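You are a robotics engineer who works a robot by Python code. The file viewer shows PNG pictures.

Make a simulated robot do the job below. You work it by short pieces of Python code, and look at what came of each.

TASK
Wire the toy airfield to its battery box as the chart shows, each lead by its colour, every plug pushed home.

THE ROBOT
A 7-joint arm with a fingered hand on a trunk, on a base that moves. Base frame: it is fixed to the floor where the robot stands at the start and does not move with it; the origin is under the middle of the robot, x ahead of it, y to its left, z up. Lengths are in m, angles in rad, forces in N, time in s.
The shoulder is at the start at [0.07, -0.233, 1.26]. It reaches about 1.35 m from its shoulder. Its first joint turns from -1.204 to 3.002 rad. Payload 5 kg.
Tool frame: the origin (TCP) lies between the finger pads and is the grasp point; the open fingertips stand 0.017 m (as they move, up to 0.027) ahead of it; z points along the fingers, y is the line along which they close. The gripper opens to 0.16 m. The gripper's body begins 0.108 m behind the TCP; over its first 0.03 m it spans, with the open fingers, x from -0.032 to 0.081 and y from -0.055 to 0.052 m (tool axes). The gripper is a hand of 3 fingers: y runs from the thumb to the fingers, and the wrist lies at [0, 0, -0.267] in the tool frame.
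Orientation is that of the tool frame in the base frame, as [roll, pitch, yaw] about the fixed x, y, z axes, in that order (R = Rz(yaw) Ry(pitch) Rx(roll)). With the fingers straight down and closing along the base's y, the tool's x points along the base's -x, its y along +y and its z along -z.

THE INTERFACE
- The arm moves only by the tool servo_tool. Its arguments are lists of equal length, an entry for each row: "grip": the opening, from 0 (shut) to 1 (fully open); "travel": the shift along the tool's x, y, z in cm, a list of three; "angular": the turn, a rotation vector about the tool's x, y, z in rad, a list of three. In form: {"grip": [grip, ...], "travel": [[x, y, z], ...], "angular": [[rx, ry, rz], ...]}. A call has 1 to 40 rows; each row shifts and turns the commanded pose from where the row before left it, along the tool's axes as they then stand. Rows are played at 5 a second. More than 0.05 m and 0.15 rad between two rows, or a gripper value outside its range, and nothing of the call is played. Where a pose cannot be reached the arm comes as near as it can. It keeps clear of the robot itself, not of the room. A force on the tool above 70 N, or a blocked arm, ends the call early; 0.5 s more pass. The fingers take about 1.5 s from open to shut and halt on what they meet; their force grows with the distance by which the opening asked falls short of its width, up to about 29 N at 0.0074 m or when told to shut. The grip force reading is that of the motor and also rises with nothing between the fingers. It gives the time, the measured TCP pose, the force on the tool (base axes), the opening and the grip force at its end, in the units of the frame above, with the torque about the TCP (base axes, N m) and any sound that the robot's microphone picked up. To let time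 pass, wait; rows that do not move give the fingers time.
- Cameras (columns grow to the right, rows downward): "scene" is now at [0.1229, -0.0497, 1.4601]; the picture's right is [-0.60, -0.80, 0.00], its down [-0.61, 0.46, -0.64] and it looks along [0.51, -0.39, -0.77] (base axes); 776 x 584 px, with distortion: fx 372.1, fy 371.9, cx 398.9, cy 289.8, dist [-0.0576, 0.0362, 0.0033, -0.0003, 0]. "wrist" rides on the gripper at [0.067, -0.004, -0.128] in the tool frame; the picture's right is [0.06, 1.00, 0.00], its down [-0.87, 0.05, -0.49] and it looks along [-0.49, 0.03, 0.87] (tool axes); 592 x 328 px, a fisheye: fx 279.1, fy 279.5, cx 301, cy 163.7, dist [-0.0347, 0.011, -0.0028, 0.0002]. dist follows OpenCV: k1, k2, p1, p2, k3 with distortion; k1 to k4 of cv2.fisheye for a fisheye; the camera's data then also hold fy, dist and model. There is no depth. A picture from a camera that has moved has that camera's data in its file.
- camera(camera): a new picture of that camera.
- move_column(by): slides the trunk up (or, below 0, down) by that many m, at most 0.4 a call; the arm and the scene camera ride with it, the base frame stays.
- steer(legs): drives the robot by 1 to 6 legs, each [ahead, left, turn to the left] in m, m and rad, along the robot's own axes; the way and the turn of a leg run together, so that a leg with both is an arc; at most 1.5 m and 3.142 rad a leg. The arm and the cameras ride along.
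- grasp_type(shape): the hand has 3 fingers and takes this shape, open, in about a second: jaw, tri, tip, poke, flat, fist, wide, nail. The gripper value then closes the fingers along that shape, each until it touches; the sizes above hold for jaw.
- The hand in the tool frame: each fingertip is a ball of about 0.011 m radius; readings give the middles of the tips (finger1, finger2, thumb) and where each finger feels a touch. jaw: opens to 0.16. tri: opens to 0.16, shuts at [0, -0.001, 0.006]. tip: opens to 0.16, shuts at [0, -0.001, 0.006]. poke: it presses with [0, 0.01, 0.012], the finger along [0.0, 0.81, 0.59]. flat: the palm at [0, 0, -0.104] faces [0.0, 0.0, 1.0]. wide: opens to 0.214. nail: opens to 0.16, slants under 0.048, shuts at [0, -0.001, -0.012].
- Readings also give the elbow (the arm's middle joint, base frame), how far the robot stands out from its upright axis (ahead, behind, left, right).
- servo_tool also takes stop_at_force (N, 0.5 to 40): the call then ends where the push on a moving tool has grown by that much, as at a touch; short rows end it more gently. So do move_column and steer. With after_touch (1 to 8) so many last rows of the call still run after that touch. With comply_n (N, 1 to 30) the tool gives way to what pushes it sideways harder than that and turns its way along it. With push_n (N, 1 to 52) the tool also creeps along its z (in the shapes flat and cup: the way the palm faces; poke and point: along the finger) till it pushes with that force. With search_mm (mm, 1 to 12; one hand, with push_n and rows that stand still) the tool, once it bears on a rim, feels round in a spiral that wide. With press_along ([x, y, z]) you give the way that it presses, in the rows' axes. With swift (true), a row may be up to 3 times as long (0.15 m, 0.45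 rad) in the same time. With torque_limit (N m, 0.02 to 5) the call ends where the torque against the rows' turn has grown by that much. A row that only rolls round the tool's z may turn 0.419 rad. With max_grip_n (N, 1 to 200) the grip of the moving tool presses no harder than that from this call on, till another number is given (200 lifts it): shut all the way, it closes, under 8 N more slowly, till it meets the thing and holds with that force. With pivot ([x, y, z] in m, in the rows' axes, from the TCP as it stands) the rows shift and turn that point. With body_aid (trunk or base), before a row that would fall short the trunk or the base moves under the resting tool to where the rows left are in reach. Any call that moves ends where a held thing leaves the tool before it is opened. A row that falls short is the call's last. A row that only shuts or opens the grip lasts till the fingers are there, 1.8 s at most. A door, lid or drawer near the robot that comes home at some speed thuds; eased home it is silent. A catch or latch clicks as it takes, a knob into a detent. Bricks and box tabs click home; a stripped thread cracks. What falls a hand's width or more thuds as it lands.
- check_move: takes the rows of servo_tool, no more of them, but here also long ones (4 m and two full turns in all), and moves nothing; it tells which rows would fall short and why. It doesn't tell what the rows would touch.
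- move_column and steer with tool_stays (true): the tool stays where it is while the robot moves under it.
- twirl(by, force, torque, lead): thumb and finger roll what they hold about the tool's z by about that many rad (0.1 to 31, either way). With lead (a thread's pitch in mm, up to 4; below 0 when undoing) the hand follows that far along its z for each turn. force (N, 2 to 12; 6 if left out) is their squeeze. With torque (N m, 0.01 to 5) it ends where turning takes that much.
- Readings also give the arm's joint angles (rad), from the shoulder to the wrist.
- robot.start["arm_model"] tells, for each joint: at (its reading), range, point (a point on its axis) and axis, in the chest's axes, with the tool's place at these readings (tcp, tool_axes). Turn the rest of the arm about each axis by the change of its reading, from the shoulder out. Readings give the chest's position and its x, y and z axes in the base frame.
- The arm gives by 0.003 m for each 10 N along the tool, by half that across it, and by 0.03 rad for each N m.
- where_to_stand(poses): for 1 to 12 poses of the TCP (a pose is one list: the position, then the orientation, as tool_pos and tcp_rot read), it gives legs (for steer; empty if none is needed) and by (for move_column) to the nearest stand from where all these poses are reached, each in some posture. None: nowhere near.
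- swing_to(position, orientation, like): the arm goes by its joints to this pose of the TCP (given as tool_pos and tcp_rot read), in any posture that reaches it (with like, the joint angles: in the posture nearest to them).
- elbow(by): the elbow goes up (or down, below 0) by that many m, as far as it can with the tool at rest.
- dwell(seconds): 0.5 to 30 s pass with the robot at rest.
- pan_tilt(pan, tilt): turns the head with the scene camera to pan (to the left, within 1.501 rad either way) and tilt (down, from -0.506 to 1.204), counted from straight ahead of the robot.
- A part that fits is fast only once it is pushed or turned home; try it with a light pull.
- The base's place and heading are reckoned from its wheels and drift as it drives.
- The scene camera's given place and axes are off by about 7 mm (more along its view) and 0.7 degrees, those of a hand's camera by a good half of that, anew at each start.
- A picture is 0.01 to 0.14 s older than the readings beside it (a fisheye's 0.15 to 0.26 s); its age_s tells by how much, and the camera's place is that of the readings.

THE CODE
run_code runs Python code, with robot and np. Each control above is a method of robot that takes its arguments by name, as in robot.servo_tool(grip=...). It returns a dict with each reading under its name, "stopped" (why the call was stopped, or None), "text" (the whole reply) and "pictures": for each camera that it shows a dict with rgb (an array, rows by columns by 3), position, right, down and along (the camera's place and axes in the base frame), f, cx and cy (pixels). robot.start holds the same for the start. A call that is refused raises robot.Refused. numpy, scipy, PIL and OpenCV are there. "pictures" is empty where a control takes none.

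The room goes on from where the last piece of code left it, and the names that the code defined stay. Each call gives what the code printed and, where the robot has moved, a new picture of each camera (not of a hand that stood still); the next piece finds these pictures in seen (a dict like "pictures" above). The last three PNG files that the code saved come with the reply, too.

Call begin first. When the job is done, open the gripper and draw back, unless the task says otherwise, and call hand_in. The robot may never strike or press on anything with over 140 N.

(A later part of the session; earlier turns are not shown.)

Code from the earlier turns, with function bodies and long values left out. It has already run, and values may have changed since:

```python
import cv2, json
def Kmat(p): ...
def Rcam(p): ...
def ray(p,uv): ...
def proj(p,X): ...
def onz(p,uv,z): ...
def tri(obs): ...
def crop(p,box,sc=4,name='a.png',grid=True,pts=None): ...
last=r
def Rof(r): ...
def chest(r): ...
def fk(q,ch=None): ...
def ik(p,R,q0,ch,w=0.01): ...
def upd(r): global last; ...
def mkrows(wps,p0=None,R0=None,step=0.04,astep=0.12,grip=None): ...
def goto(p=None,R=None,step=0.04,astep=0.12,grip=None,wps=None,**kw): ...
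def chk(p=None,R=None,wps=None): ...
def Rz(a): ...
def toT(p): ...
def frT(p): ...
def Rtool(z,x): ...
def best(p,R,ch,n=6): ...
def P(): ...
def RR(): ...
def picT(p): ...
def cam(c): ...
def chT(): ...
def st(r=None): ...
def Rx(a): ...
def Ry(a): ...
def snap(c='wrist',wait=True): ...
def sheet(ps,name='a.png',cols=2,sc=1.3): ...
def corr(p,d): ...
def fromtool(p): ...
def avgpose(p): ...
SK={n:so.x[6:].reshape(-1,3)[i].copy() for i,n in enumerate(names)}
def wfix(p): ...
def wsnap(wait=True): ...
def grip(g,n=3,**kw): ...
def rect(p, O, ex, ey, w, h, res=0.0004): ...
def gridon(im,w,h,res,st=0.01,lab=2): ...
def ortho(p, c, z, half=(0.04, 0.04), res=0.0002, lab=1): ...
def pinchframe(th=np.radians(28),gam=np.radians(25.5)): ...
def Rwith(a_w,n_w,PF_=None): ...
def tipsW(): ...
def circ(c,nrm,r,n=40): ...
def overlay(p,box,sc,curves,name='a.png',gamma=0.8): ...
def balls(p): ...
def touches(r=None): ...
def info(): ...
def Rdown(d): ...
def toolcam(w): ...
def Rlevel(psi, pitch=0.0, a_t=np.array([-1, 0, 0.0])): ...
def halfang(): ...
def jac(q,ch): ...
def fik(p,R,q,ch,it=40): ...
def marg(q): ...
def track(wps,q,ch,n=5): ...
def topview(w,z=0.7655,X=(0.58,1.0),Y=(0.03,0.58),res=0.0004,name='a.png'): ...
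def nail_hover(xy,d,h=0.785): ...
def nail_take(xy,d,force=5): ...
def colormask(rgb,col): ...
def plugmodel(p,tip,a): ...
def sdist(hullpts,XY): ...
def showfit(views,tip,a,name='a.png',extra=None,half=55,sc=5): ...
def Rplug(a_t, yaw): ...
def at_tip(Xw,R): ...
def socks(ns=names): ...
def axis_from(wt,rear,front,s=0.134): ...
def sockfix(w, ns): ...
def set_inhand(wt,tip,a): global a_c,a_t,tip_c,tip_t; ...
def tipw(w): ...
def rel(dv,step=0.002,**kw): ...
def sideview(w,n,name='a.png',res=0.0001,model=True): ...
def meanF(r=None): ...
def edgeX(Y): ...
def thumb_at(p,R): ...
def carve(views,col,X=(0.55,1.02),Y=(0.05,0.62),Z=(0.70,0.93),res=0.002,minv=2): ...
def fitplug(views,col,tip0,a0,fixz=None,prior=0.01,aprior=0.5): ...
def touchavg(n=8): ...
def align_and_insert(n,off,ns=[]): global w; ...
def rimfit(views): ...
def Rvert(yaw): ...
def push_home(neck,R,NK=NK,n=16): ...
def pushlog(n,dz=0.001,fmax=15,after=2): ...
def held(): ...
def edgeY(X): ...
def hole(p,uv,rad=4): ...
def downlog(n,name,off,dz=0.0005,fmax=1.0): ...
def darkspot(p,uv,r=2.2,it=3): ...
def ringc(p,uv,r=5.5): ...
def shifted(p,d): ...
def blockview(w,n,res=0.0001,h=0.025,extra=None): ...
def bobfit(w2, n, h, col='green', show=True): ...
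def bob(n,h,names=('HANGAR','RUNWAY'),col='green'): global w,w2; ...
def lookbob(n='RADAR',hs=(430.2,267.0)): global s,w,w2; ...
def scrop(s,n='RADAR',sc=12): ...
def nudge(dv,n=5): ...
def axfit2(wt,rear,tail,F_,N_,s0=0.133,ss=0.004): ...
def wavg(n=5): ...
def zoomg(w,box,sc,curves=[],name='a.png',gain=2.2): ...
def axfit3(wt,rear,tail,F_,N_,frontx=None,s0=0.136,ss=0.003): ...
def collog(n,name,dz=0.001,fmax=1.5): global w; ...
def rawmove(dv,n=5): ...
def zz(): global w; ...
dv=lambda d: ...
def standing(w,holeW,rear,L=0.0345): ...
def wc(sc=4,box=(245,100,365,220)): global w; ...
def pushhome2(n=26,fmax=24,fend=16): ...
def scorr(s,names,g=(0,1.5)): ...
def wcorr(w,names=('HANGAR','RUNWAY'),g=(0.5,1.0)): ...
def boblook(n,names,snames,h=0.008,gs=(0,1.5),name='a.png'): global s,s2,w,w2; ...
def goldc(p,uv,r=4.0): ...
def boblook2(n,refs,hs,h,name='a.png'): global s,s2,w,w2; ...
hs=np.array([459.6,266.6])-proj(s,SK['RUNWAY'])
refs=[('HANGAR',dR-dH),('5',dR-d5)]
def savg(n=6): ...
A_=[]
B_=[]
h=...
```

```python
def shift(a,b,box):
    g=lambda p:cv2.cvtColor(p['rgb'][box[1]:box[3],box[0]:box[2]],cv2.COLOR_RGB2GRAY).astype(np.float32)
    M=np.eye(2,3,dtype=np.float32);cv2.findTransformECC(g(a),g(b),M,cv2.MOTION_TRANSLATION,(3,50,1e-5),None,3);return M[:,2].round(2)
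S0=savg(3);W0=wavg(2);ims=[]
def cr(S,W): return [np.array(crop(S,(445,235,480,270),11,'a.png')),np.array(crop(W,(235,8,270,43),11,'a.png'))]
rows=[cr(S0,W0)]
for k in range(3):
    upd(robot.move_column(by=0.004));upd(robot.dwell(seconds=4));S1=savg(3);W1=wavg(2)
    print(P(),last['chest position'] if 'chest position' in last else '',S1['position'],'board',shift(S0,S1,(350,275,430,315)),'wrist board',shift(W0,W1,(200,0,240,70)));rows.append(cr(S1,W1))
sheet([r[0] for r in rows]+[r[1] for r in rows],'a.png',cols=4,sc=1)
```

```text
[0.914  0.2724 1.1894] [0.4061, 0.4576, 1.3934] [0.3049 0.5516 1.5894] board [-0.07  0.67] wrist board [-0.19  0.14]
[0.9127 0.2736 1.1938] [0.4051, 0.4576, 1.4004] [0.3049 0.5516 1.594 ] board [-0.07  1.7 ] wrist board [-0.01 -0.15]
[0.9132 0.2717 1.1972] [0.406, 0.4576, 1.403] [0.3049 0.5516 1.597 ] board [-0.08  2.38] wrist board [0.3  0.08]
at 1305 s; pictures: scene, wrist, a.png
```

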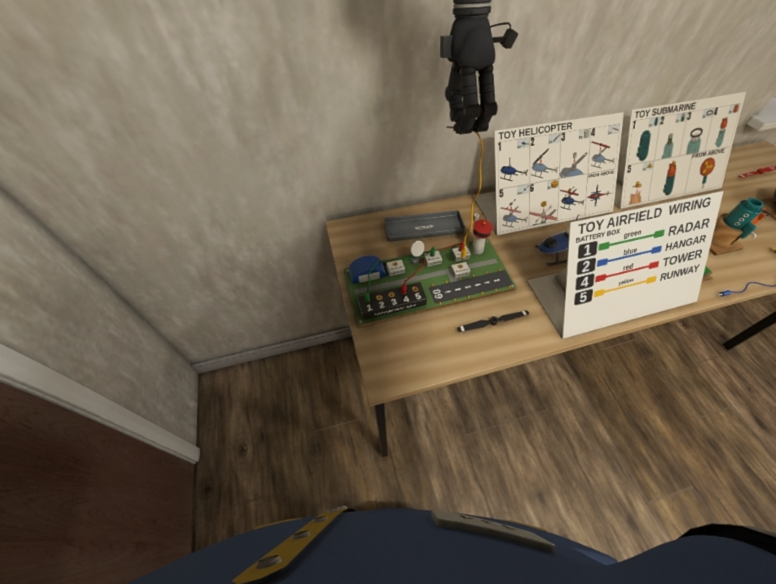

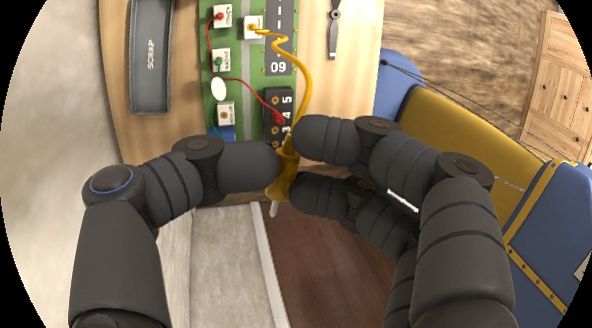

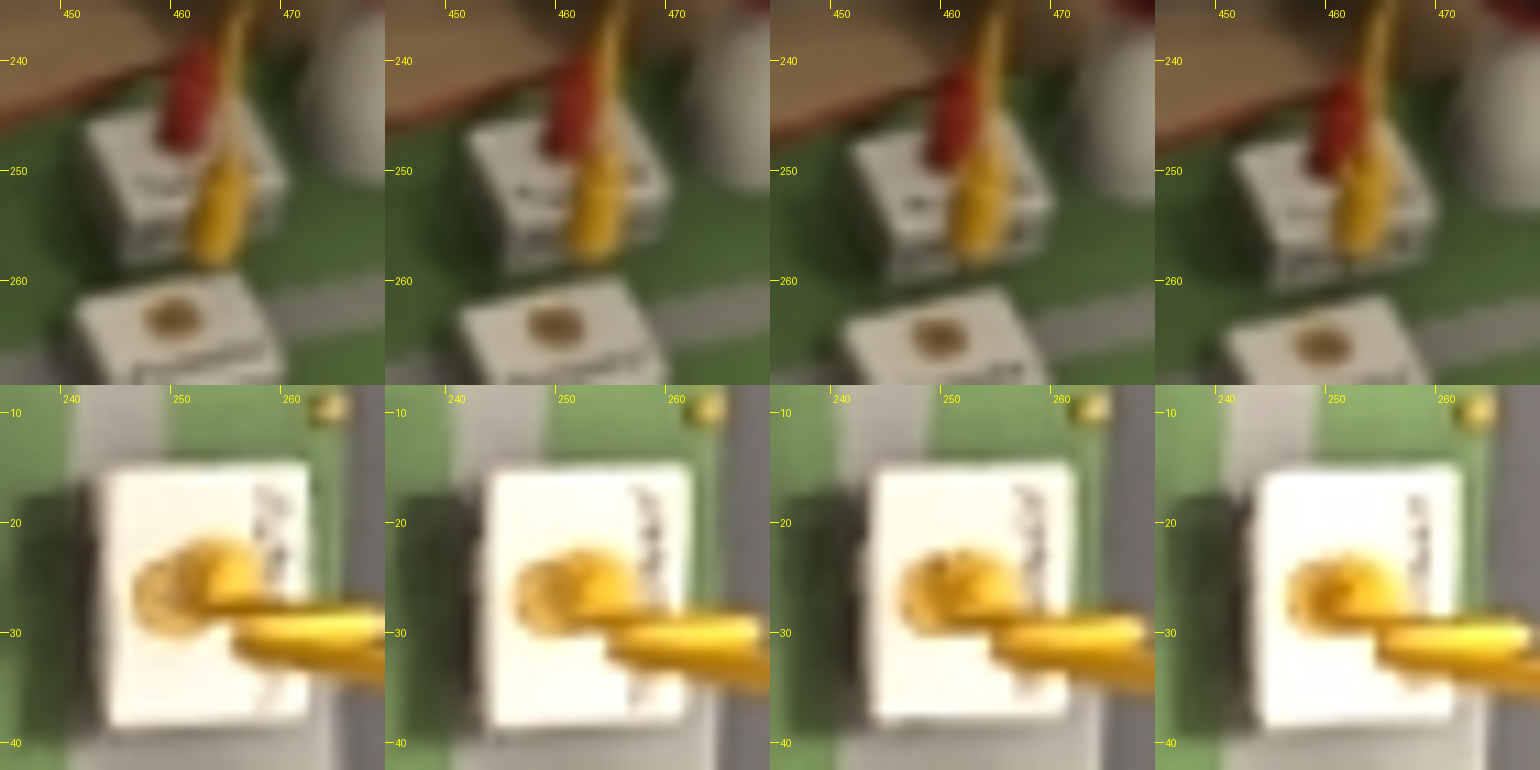

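```python
rawmove([-0.001,0.002,0])
def cyc(up=0.015,extra=0.0):
    upd(robot.move_column(by=up));upd(robot.dwell(seconds=2));upd(robot.move_column(by=-up+extra));upd(robot.dwell(seconds=4))
cyc(0.015,0.0);cyc(0.01,-0.014);a,b=boblook2('RUNWAY',refs,hs,0.013);print(P())
```

```text
[0.9116 0.2728 1.1985] [ 0.3  0.1 -0.1] 5.8 [[0.0108, 0.003, -0.002], [-0.0137, 0.0027, -0.0074], [-0.0039, -0.0061, -0.0077]]
[[1.54, 1.29], [1.44, 1.36]]
[0.9126 0.2746 1.1839]
at 1323 s; pictures: scene, wrist, a.png
```

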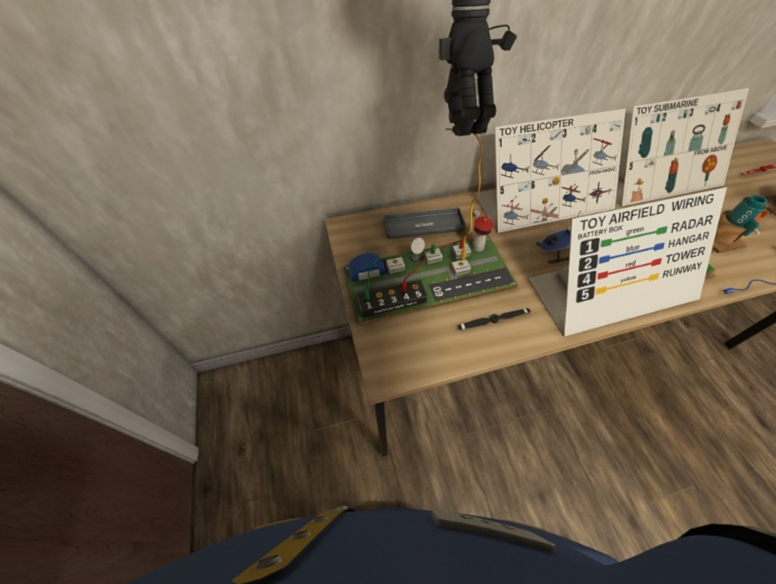

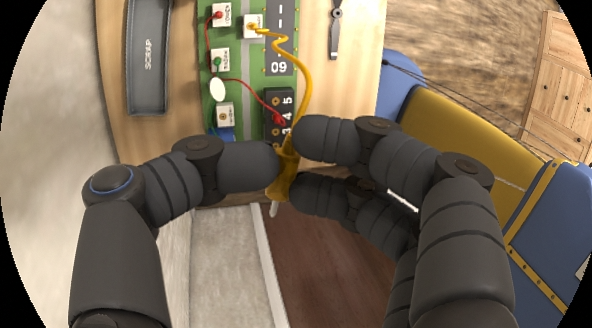

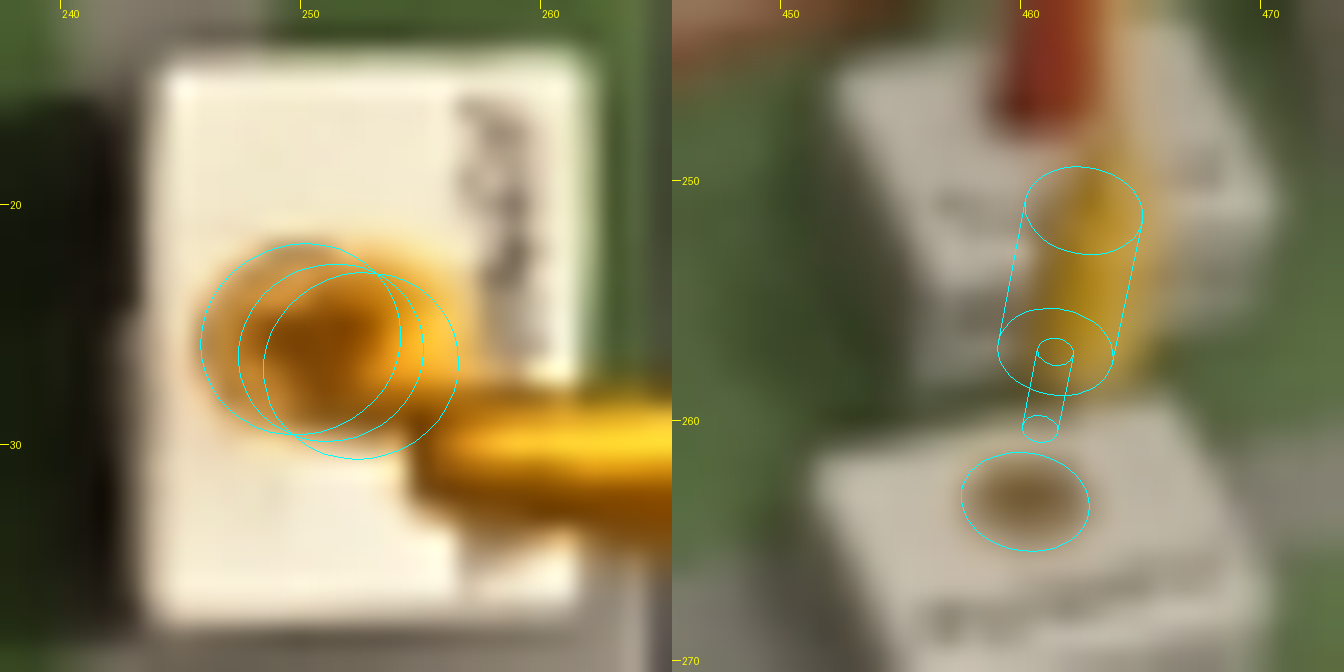

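```python
rawmove([0.0011,0.0012,0]);cyc(0.015,0.0);cyc(0.012,-0.002);a,b=boblook2('RUNWAY',refs,hs,0.011);print(P())
```

```text
[0.9137 0.2751 1.1839] [-0.1  0.1 -0.1] 5.2 [[0.0112, 0.004, -0.0034], [-0.0137, 0.0033, -0.0092], [-0.0028, -0.0077, -0.0081]]
[[1.38, 1.33], [1.6, 1.42]]
[0.9121 0.2755 1.1822]
at 1340 s; pictures: scene, wrist, a.png
```

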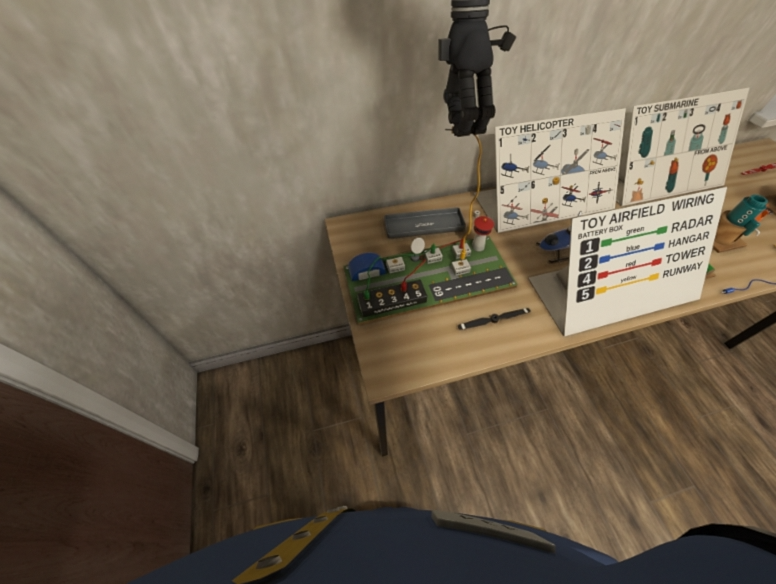

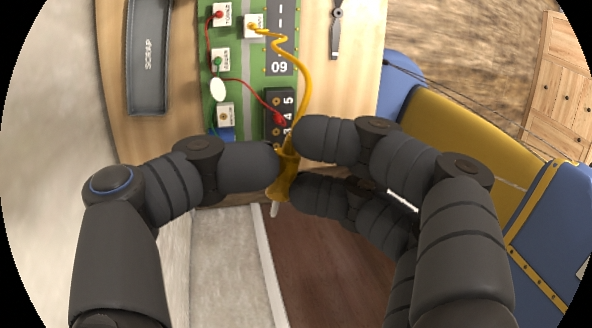

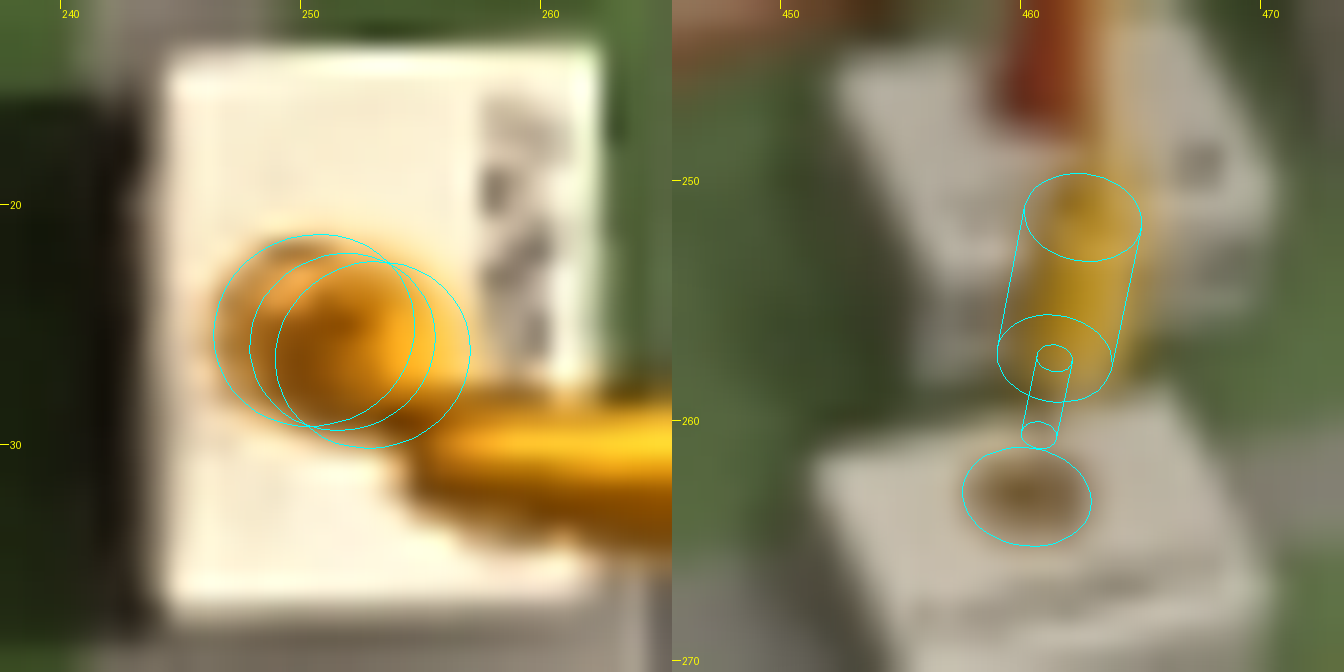

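```python
A_=[];B_=[];h=0.011
for dz in (0.005,0.004,0.004,0.004):
    upd(robot.move_column(by=-dz));upd(robot.dwell(seconds=2));h-=dz
    a,b=boblook2('RUNWAY',refs,hs,max(h,-0.002));A_.append(cv2.resize(a,(400,400)));B_.append(cv2.resize(b,(400,400)))
sheet(A_+B_,'a.png',cols=4,sc=1);print(P())
```

```text
[[1.02, 1.63], [1.3, 1.59]]
[[0.71, 0.96], [1.13, 1.39]]
[[1.37, 1.35], [1.66, 1.2]]
[[0.74, 1.11], [1.18, 0.98]]
[0.9143 0.2755 1.1642]
at 1354 s; pictures: scene, wrist, a.png
```

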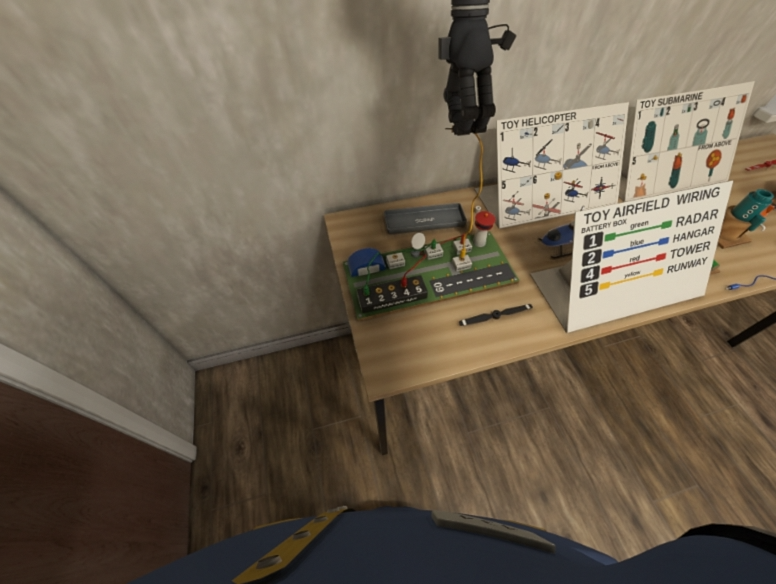

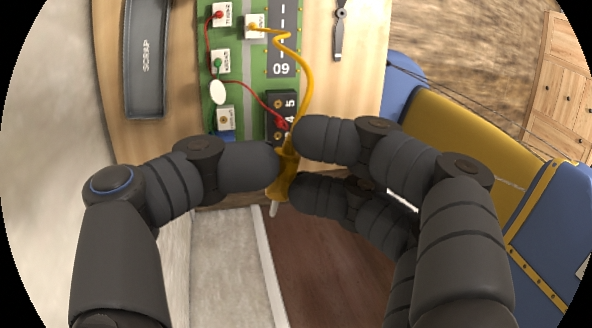

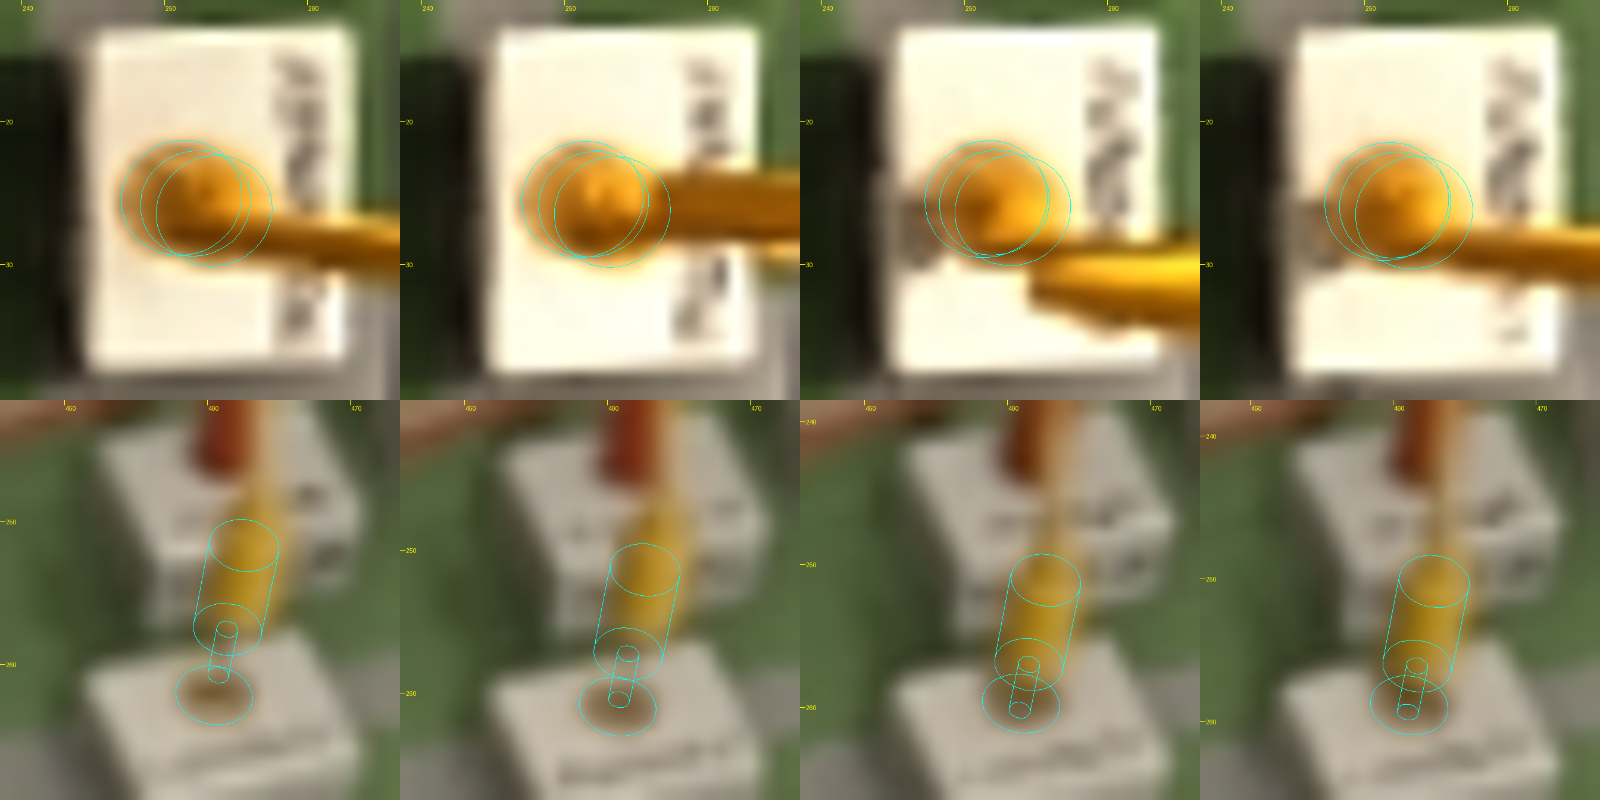

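```python
u=np.array([-0.915,0.40]);Rf=Rdown(u);Rmid=Rdown([-0.55,0.83])
wps=[([0.87,0.285,1.14],Rdown([-0.2,1])),([0.78,0.30,1.105],Rmid),([0.69,0.325,1.035],Rf),([0.62,0.345,0.935],Rf),([0.587,0.362,0.85],Rf)]
r=chk(wps=wps+[([0.574,0.37,0.752],Rf)]);sc_=[]
if 'every row' in r['text']:
    for seg in (wps[:2],wps[2:4],wps[4:]):
        goto(wps=seg,step=0.006,astep=0.03);upd(robot.dwell(seconds=1));s=cam('scene');sc_.append(np.array(crop(s,(400,230,540,400),3.7,'a.png')))
    sheet(sc_,'a.png',cols=3,sc=1);info();print(last['joint angles'] if 'joint angles' in last else '')
```

```text
every row is in reach
fingertips at the last pose, as now bent (base frame): [[0.677, 0.083, 0.765], [0.657, 0.106, 0.764], [0.686, 0.112, 0.766]]
t 1375.0 p [0.5866 0.3622 0.8505] F [ 0.1 -0.6  0.1] op 0.0035 gf 5.0 tips [[0.0151, 0.0107, -0.012], [-0.0149, 0.0109, -0.0105], [-0.0003, -0.016, -0.0134]] touch [[0.0115, 0.0039, -0.0023], [-0.0142, 0.0024, -0.008], [-0.0041, -0.0073, -0.0067]] h [0.1025 0.101  0.1039] {}
[1.702, 0.48, -2.203, 2.372, -1.077, -0.314, -1.208]
at 1375 s; pictures: scene, wrist, a.png
```

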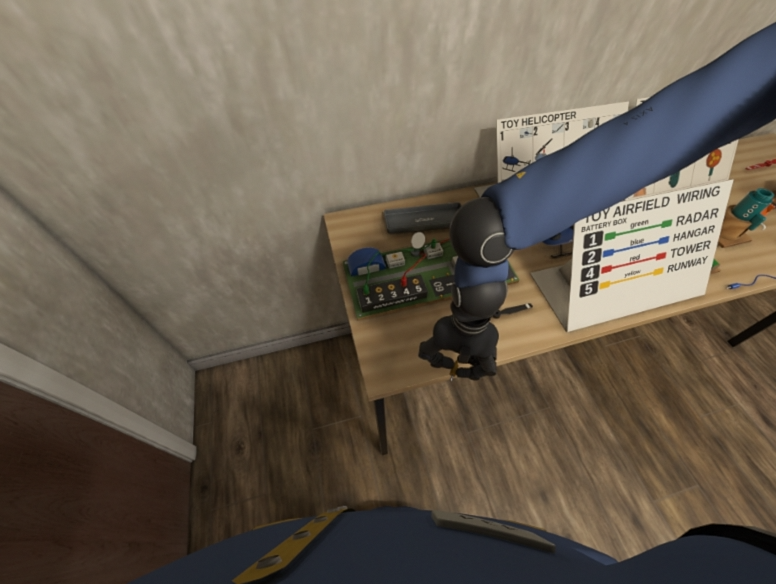

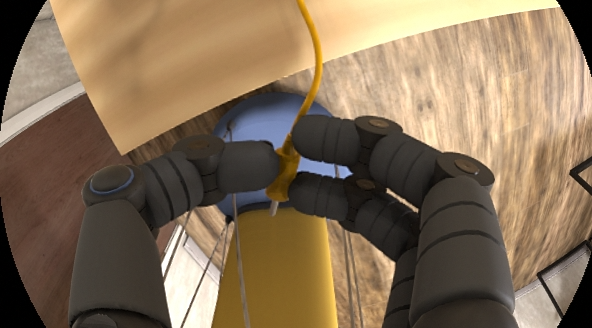

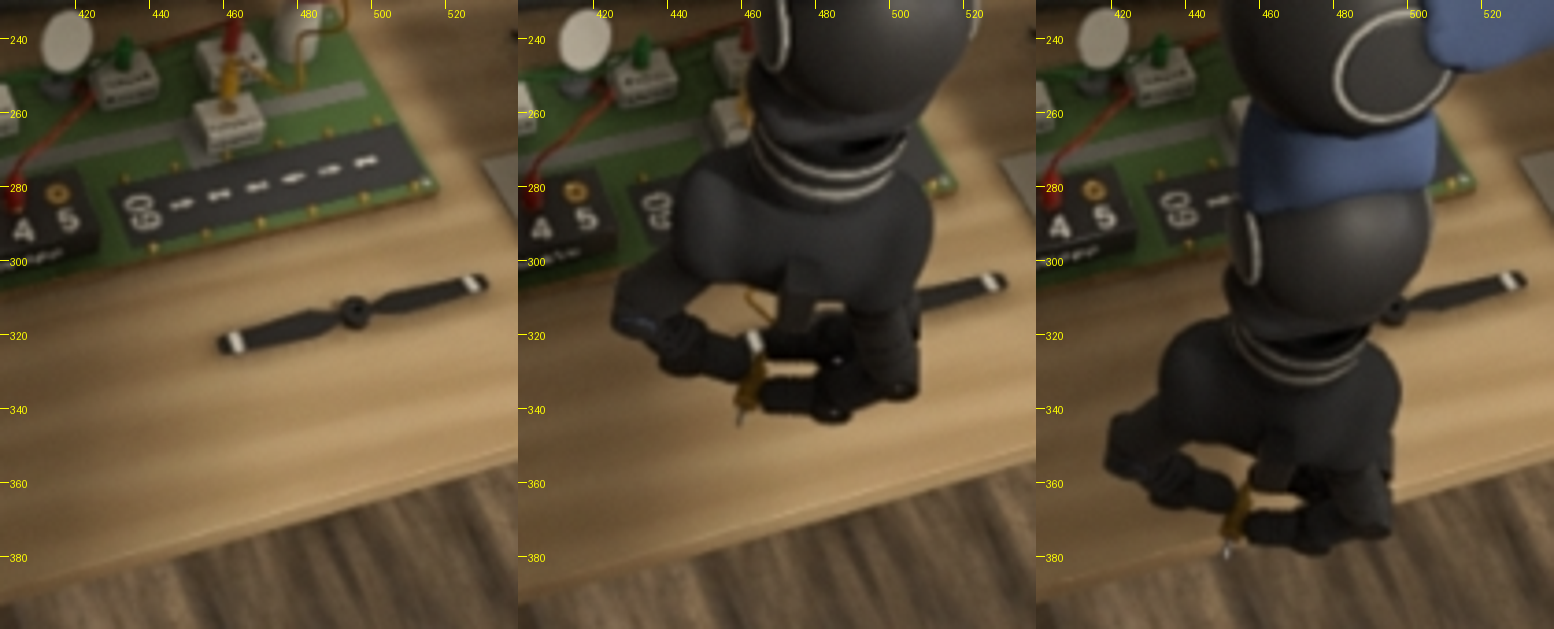

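```python
Rf2=Rdown([-1,0.05])@Ry(0.38)
goto([0.58,0.367,0.80],Rf2,step=0.005,astep=0.03);goto([0.574,0.37,0.755],Rf2,step=0.003,stop_at_force=2);upd(robot.dwell(seconds=1));w=wsnap();s=cam('scene');info();ims=[w['rgb']]
a1=np.array(crop(s,(400,230,540,400),4,'b.png'))
```

```text
t 1384.1 p [0.5745 0.3711 0.7526] F [ 0.6 -1.7 -0.5] op 0.0035 gf 5.3 tips [[0.0151, 0.0107, -0.012], [-0.0144, 0.0106, -0.0117], [-0.0003, -0.016, -0.0134]] touch [[0.011, 0.004, -0.0026], [-0.014, 0.0029, -0.0084], [-0.004, -0.0066, -0.0062]] h [ 0.0093 -0.0018  0.0049] {}
at 1384 s; pictures: scene, wrist, b.png
```

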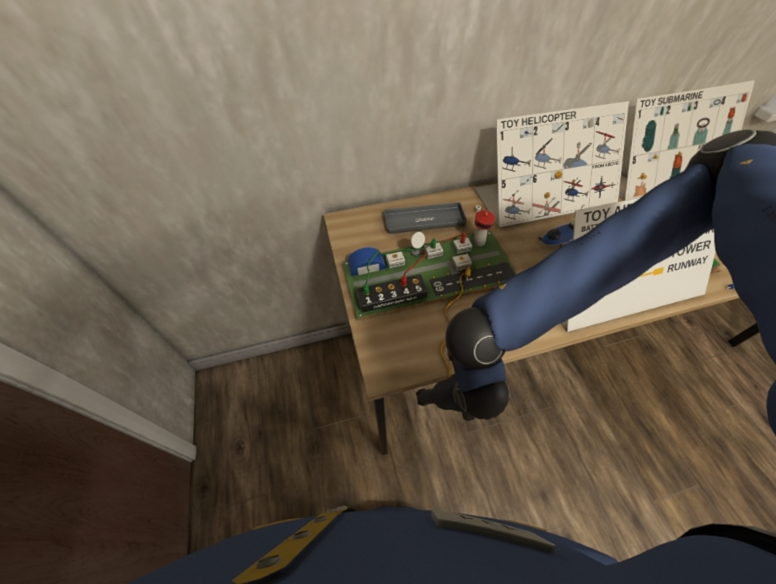

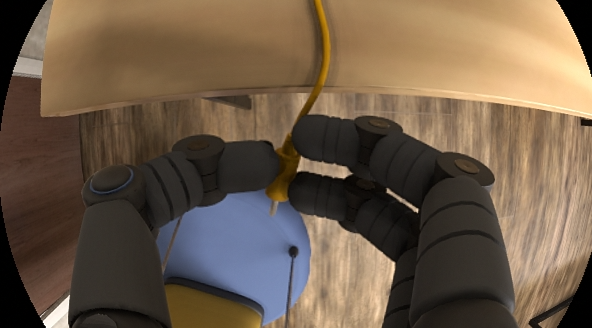

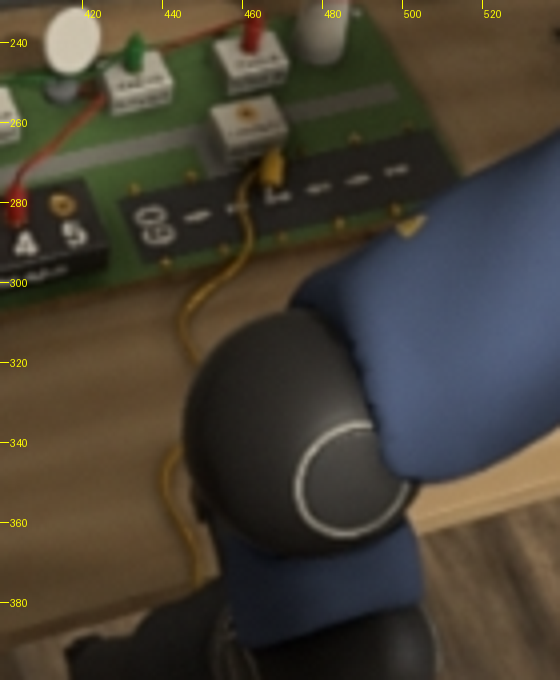

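```python
rawmove([-0.005,0.001,-0.002]);ims=[]
for g in (0.07,0.16,0.4):
    grip(g,n=5);upd(robot.dwell(seconds=1.5));w=wsnap();ims.append(w['rgb']);info()
rel([-0.02,0,0.015],step=0.004);rel([-0.0,0,0.04],step=0.01);upd(robot.grasp_type(shape='tip'));grip(0.3);upd(robot.dwell(seconds=2));w1=wsnap();ims.append(w1['rgb']);sheet(ims,'a.png',cols=2,sc=1);info()
```

```text
[0.5712 0.3718 0.7511] [ 0.2 -0.2  0.2] 4.9 [[0.0114, 0.0043, -0.0014], [-0.0138, 0.0039, -0.0085], [-0.0039, -0.0072, -0.0062]]
t 1389.0 p [0.5712 0.3718 0.751 ] F [ 0.3 -0.2 -0.2] op 0.0106 gf 0.1 tips [[0.0152, 0.016, -0.0122], [-0.015, 0.016, -0.0109], [-0.0002, -0.0179, -0.0128]] touch None h [ 0.008  -0.0043  0.0028] {}
t 1392.5 p [0.5712 0.3718 0.751 ] F [ 0.8  0.2 -0.4] op 0.0232 gf 0.0 tips [[0.0146, 0.0233, -0.012], [-0.0146, 0.0231, -0.0109], [-0.0001, -0.0243, -0.0127]] touch None h [ 0.0076 -0.0041  0.0027] {}
t 1396.5 p [0.5712 0.3718 0.751 ] F [-1.  -0.   0.3] op 0.0631 gf 0.1 tips [[0.0151, 0.0434, -0.0003], [-0.0145, 0.043, -0.0006], [-0.0003, -0.0446, -0.0009]] touch None h [-0.003  -0.0136 -0.0085] {}
t 1406.6 p [0.551  0.3736 0.8076] F [ 0.7 -0.3  0.2] op 0.0502 gf 0.1 tips [[0.0153, 0.0335, 0.0062], [-0.0153, 0.0336, 0.0047], [0.0009, -0.0373, 0.005]] touch None h [0.0476 0.0378 0.0431] {}
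at 1407 s; pictures: scene, wrist, a.png
```

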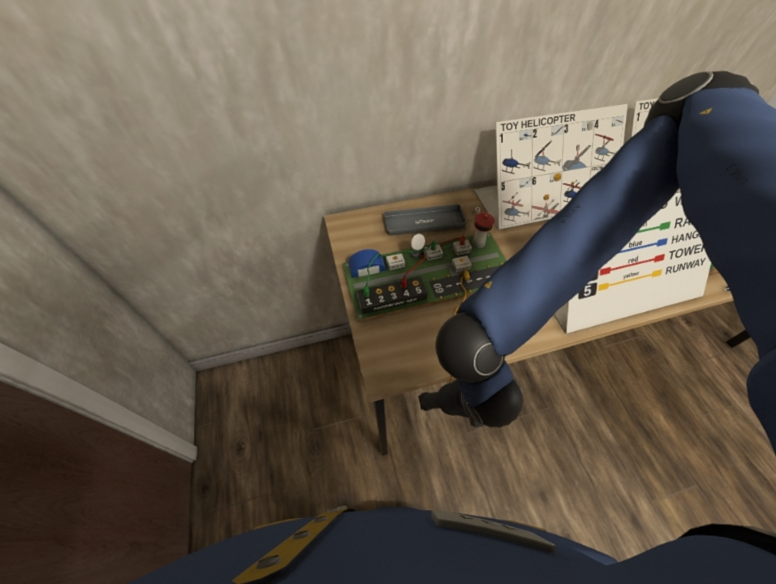

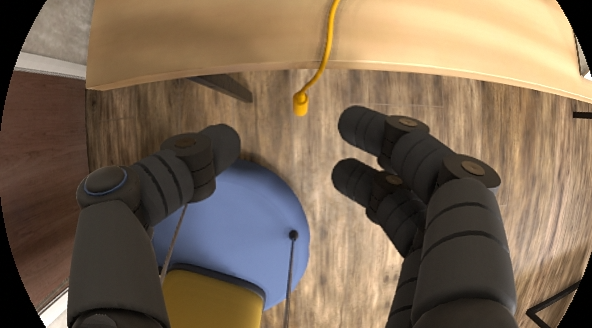

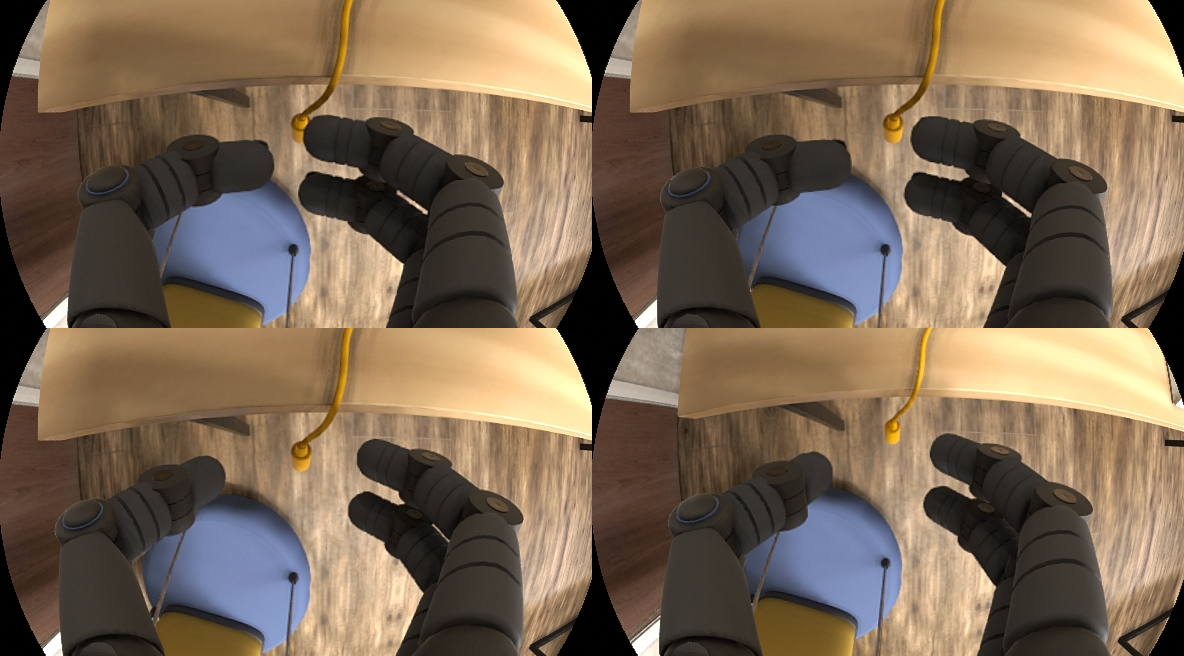

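```python
goto([0.56,0.38,0.90],Rf2,step=0.02);upd(robot.move_column(by=0.08))
goto([0.70,0.36,0.99],Rvert(-0.8),step=0.03,astep=0.1);grip(1.0)
goto([0.80,0.33,0.99],Rvert(-1.55),step=0.03,astep=0.1);wA=wsnap()
topview(wA,X=(0.58,1.0),Y=(0.12,0.54),res=0.0004,name='b.png')
goto([0.80,0.44,0.96],Rvert(-1.55),step=0.03,astep=0.1);wB=wsnap()
u=proj(wB,SK['5']).astype(int);v=proj(wA,SK['5']).astype(int)
sheet([np.array(crop(wB,(u[0]-70,max(0,u[1]-50),u[0]+50,max(0,u[1]-50)+120),6,'a.png')),np.array(crop(wA,(v[0]-70,v[1]-60,v[0]+50,v[1]+60),6,'a.png'))],'a.png',cols=2,sc=1)
```

```text
at 1418 s; pictures: scene, wrist, b.png, a.png
```

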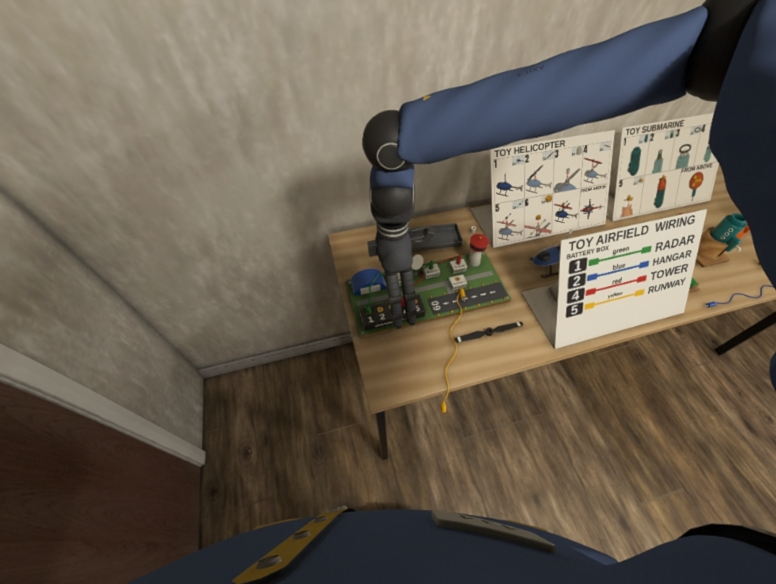

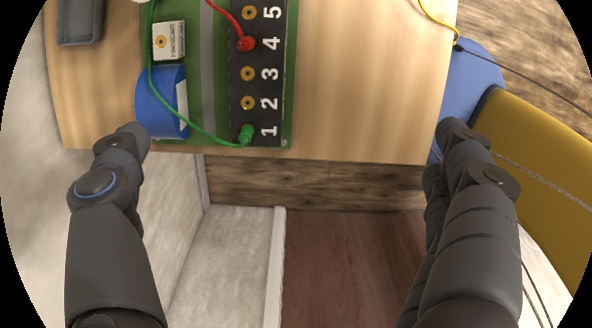

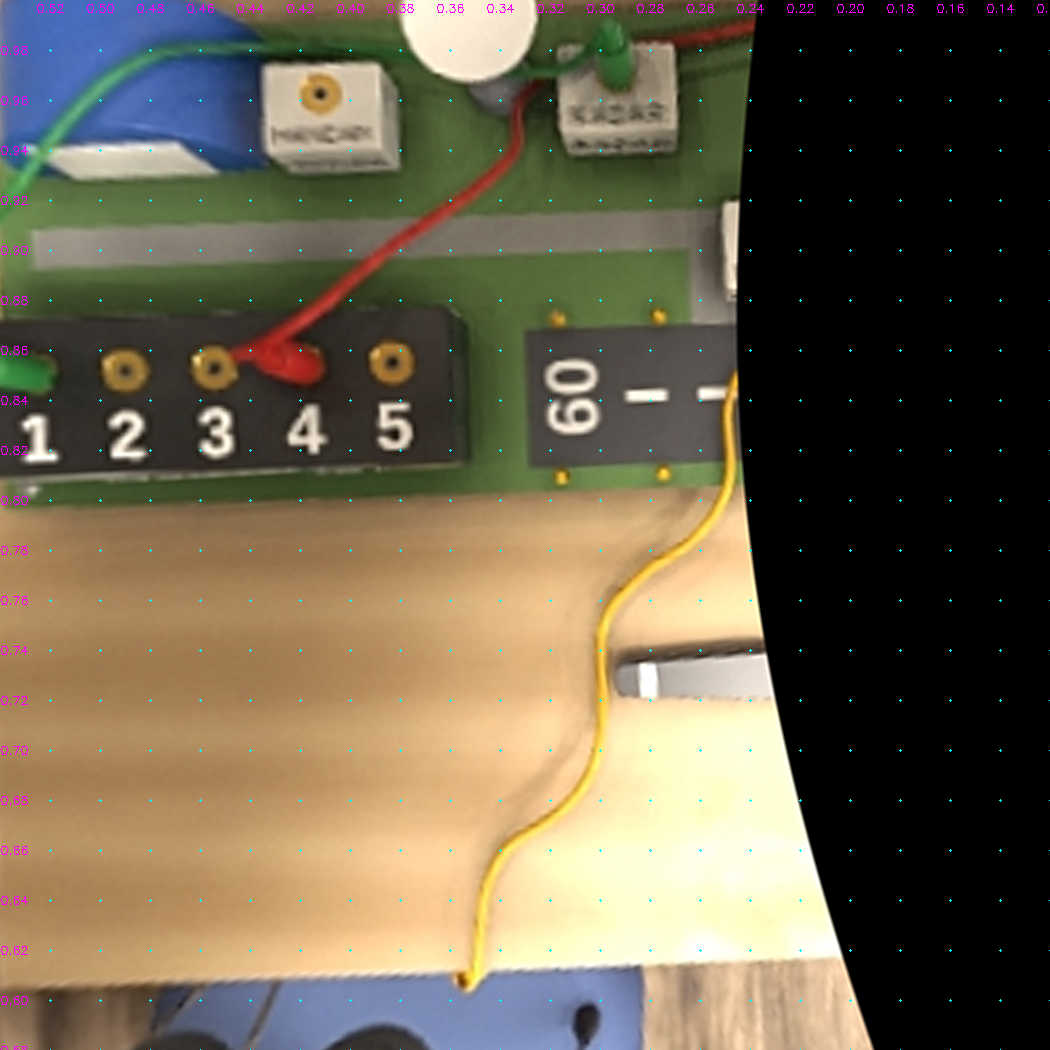

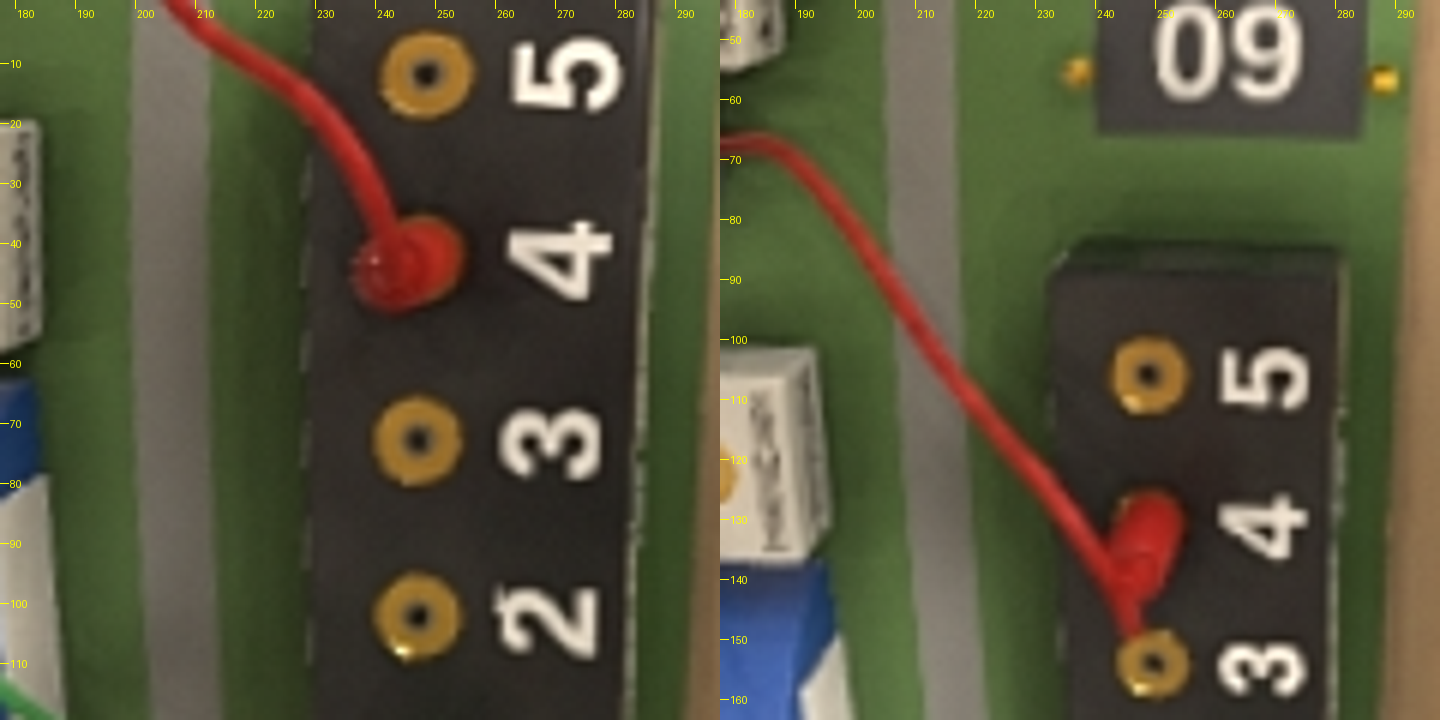

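```python
th=np.array(last['fingertips'][2]);Rth=Rvert(-1.55)
goto(np.array([0.818,0.366,0.93])-Rth@th,Rth,step=0.02);goto(np.array([0.818,0.366,0.858])-Rth@th,Rth,step=0.005,stop_at_force=2);ims=[wsnap()['rgb']]
goto(np.array([0.865,0.378,0.858])-Rth@th,Rth,step=0.004,stop_at_force=1.5);ims.append(wsnap()['rgb'])
goto(np.array([0.895,0.395,0.858])-Rth@th,Rth,step=0.004,stop_at_force=1.5);upd(robot.dwell(seconds=20));ims.append(wsnap()['rgb']);info()
goto(np.array([0.818,0.366,0.858])-Rth@th,Rth,step=0.004,stop_at_force=1.5);goto([0.80,0.40,0.96],Rth,step=0.02);upd(robot.dwell(seconds=3));w=wsnap();ims.append(w['rgb'])
sheet(ims,'a.png',cols=2,sc=1)
```

```text
t 1449.9 p [0.8032 0.3937 0.8624] F [-0.5  0.1  0.7] op 0.16 gf 0.0 tips [[0.0148, 0.0912, 0.0059], [-0.015, 0.0915, 0.0064], [-0.0005, -0.0915, 0.005]] touch None h [0.0965 0.0961 0.0973] {}
STOPPED: stopped in row 17: the force on the tool changed by as much as was asked; the commanded pose now lies on the row's line, as far along as the tool got
at 1459 s; pictures: scene, wrist, a.png
```

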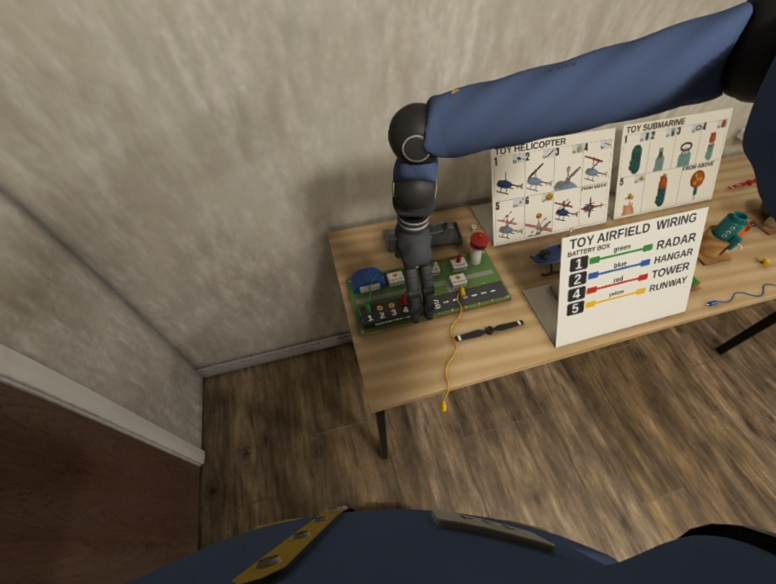

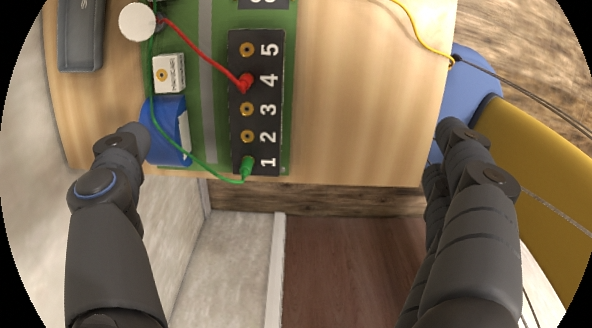

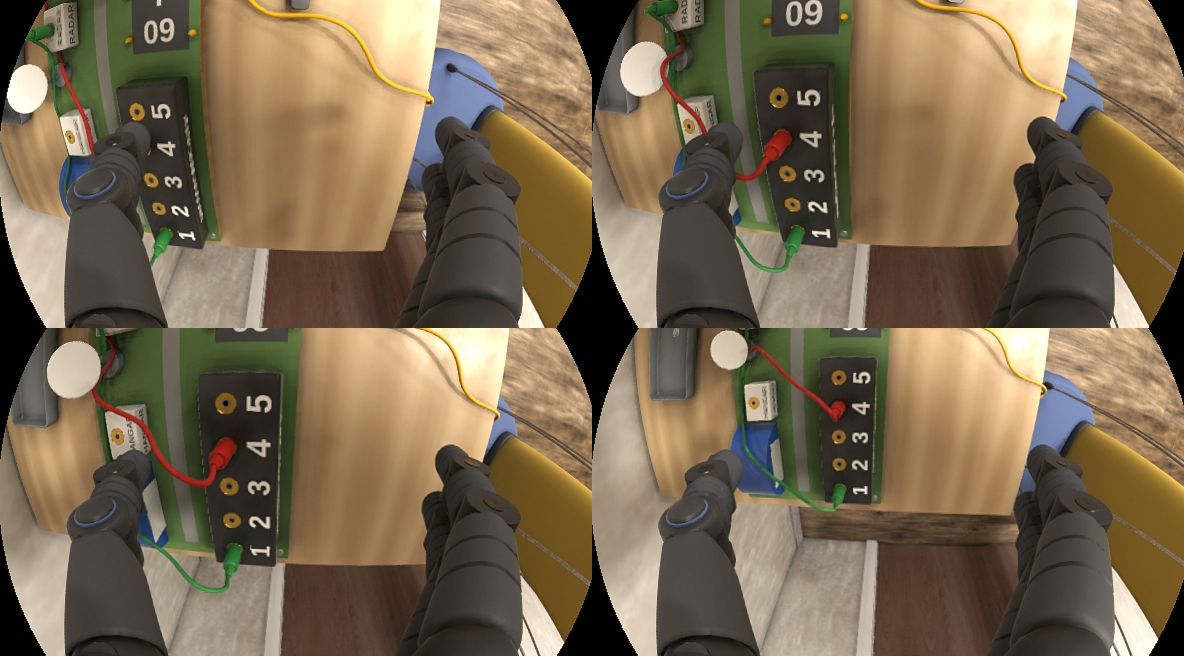

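```python
Rf3=Rdown([-1,0.03])@Ry(0.15)
goto([0.68,0.38,0.95],Rvert(-0.7),step=0.03,astep=0.1);grip(0.28)
goto([0.55,0.42,0.88],Rf3,step=0.03,astep=0.1);goto([0.545,0.43,0.775],Rf3,step=0.015);w1=wsnap()
goto([0.545,0.30,0.775],Rf3,step=0.02);w2_=wsnap()
goto([0.545,0.365,0.755],Rf3,step=0.02);w3=wsnap()
sheet([w1['rgb'],w2_['rgb'],w3['rgb']],'b.png',cols=2,sc=1)
a0=np.array([-0.4,0.1,-0.9]);a0/=np.linalg.norm(a0)
def blobc(w,col):
    M=(colormask(w['rgb'],col)>0.5).astype(np.uint8);M[200:]=0;D=cv2.distanceTransform(M,cv2.DIST_L2,5);D=cv2.GaussianBlur(D,(0,0),2);j=np.unravel_index(D.argmax(),D.shape);return np.array([j[1],j[0]],float)
U=[blobc(q,'yellow') for q in (w1,w2_,w3)];print(U);X,res=tri(list(zip((w1,w2_,w3),U)));print(X,res)
tp,aa=fitplug([w1,w2_,w3],'yellow',X+a0*0.0255,a0);print(tp,aa,edgeX(tp[1]));showfit([w1,w2_,w3],tp,aa,'a.png',half=32,sc=8)
```

```text
[array([383.,  75.]), array([202.,  68.]), array([291.,  70.])]
[0.5843 0.3661 0.7094] [array([ 0.7, -0.7]), array([ 0.7, -0.3]), array([-1.5,  1.3])]
[0.575  0.3646 0.6827] [-0.292  -0.018  -0.9562] 0.6075744244069389
at 1473 s; pictures: scene, wrist, b.png, a.png
```

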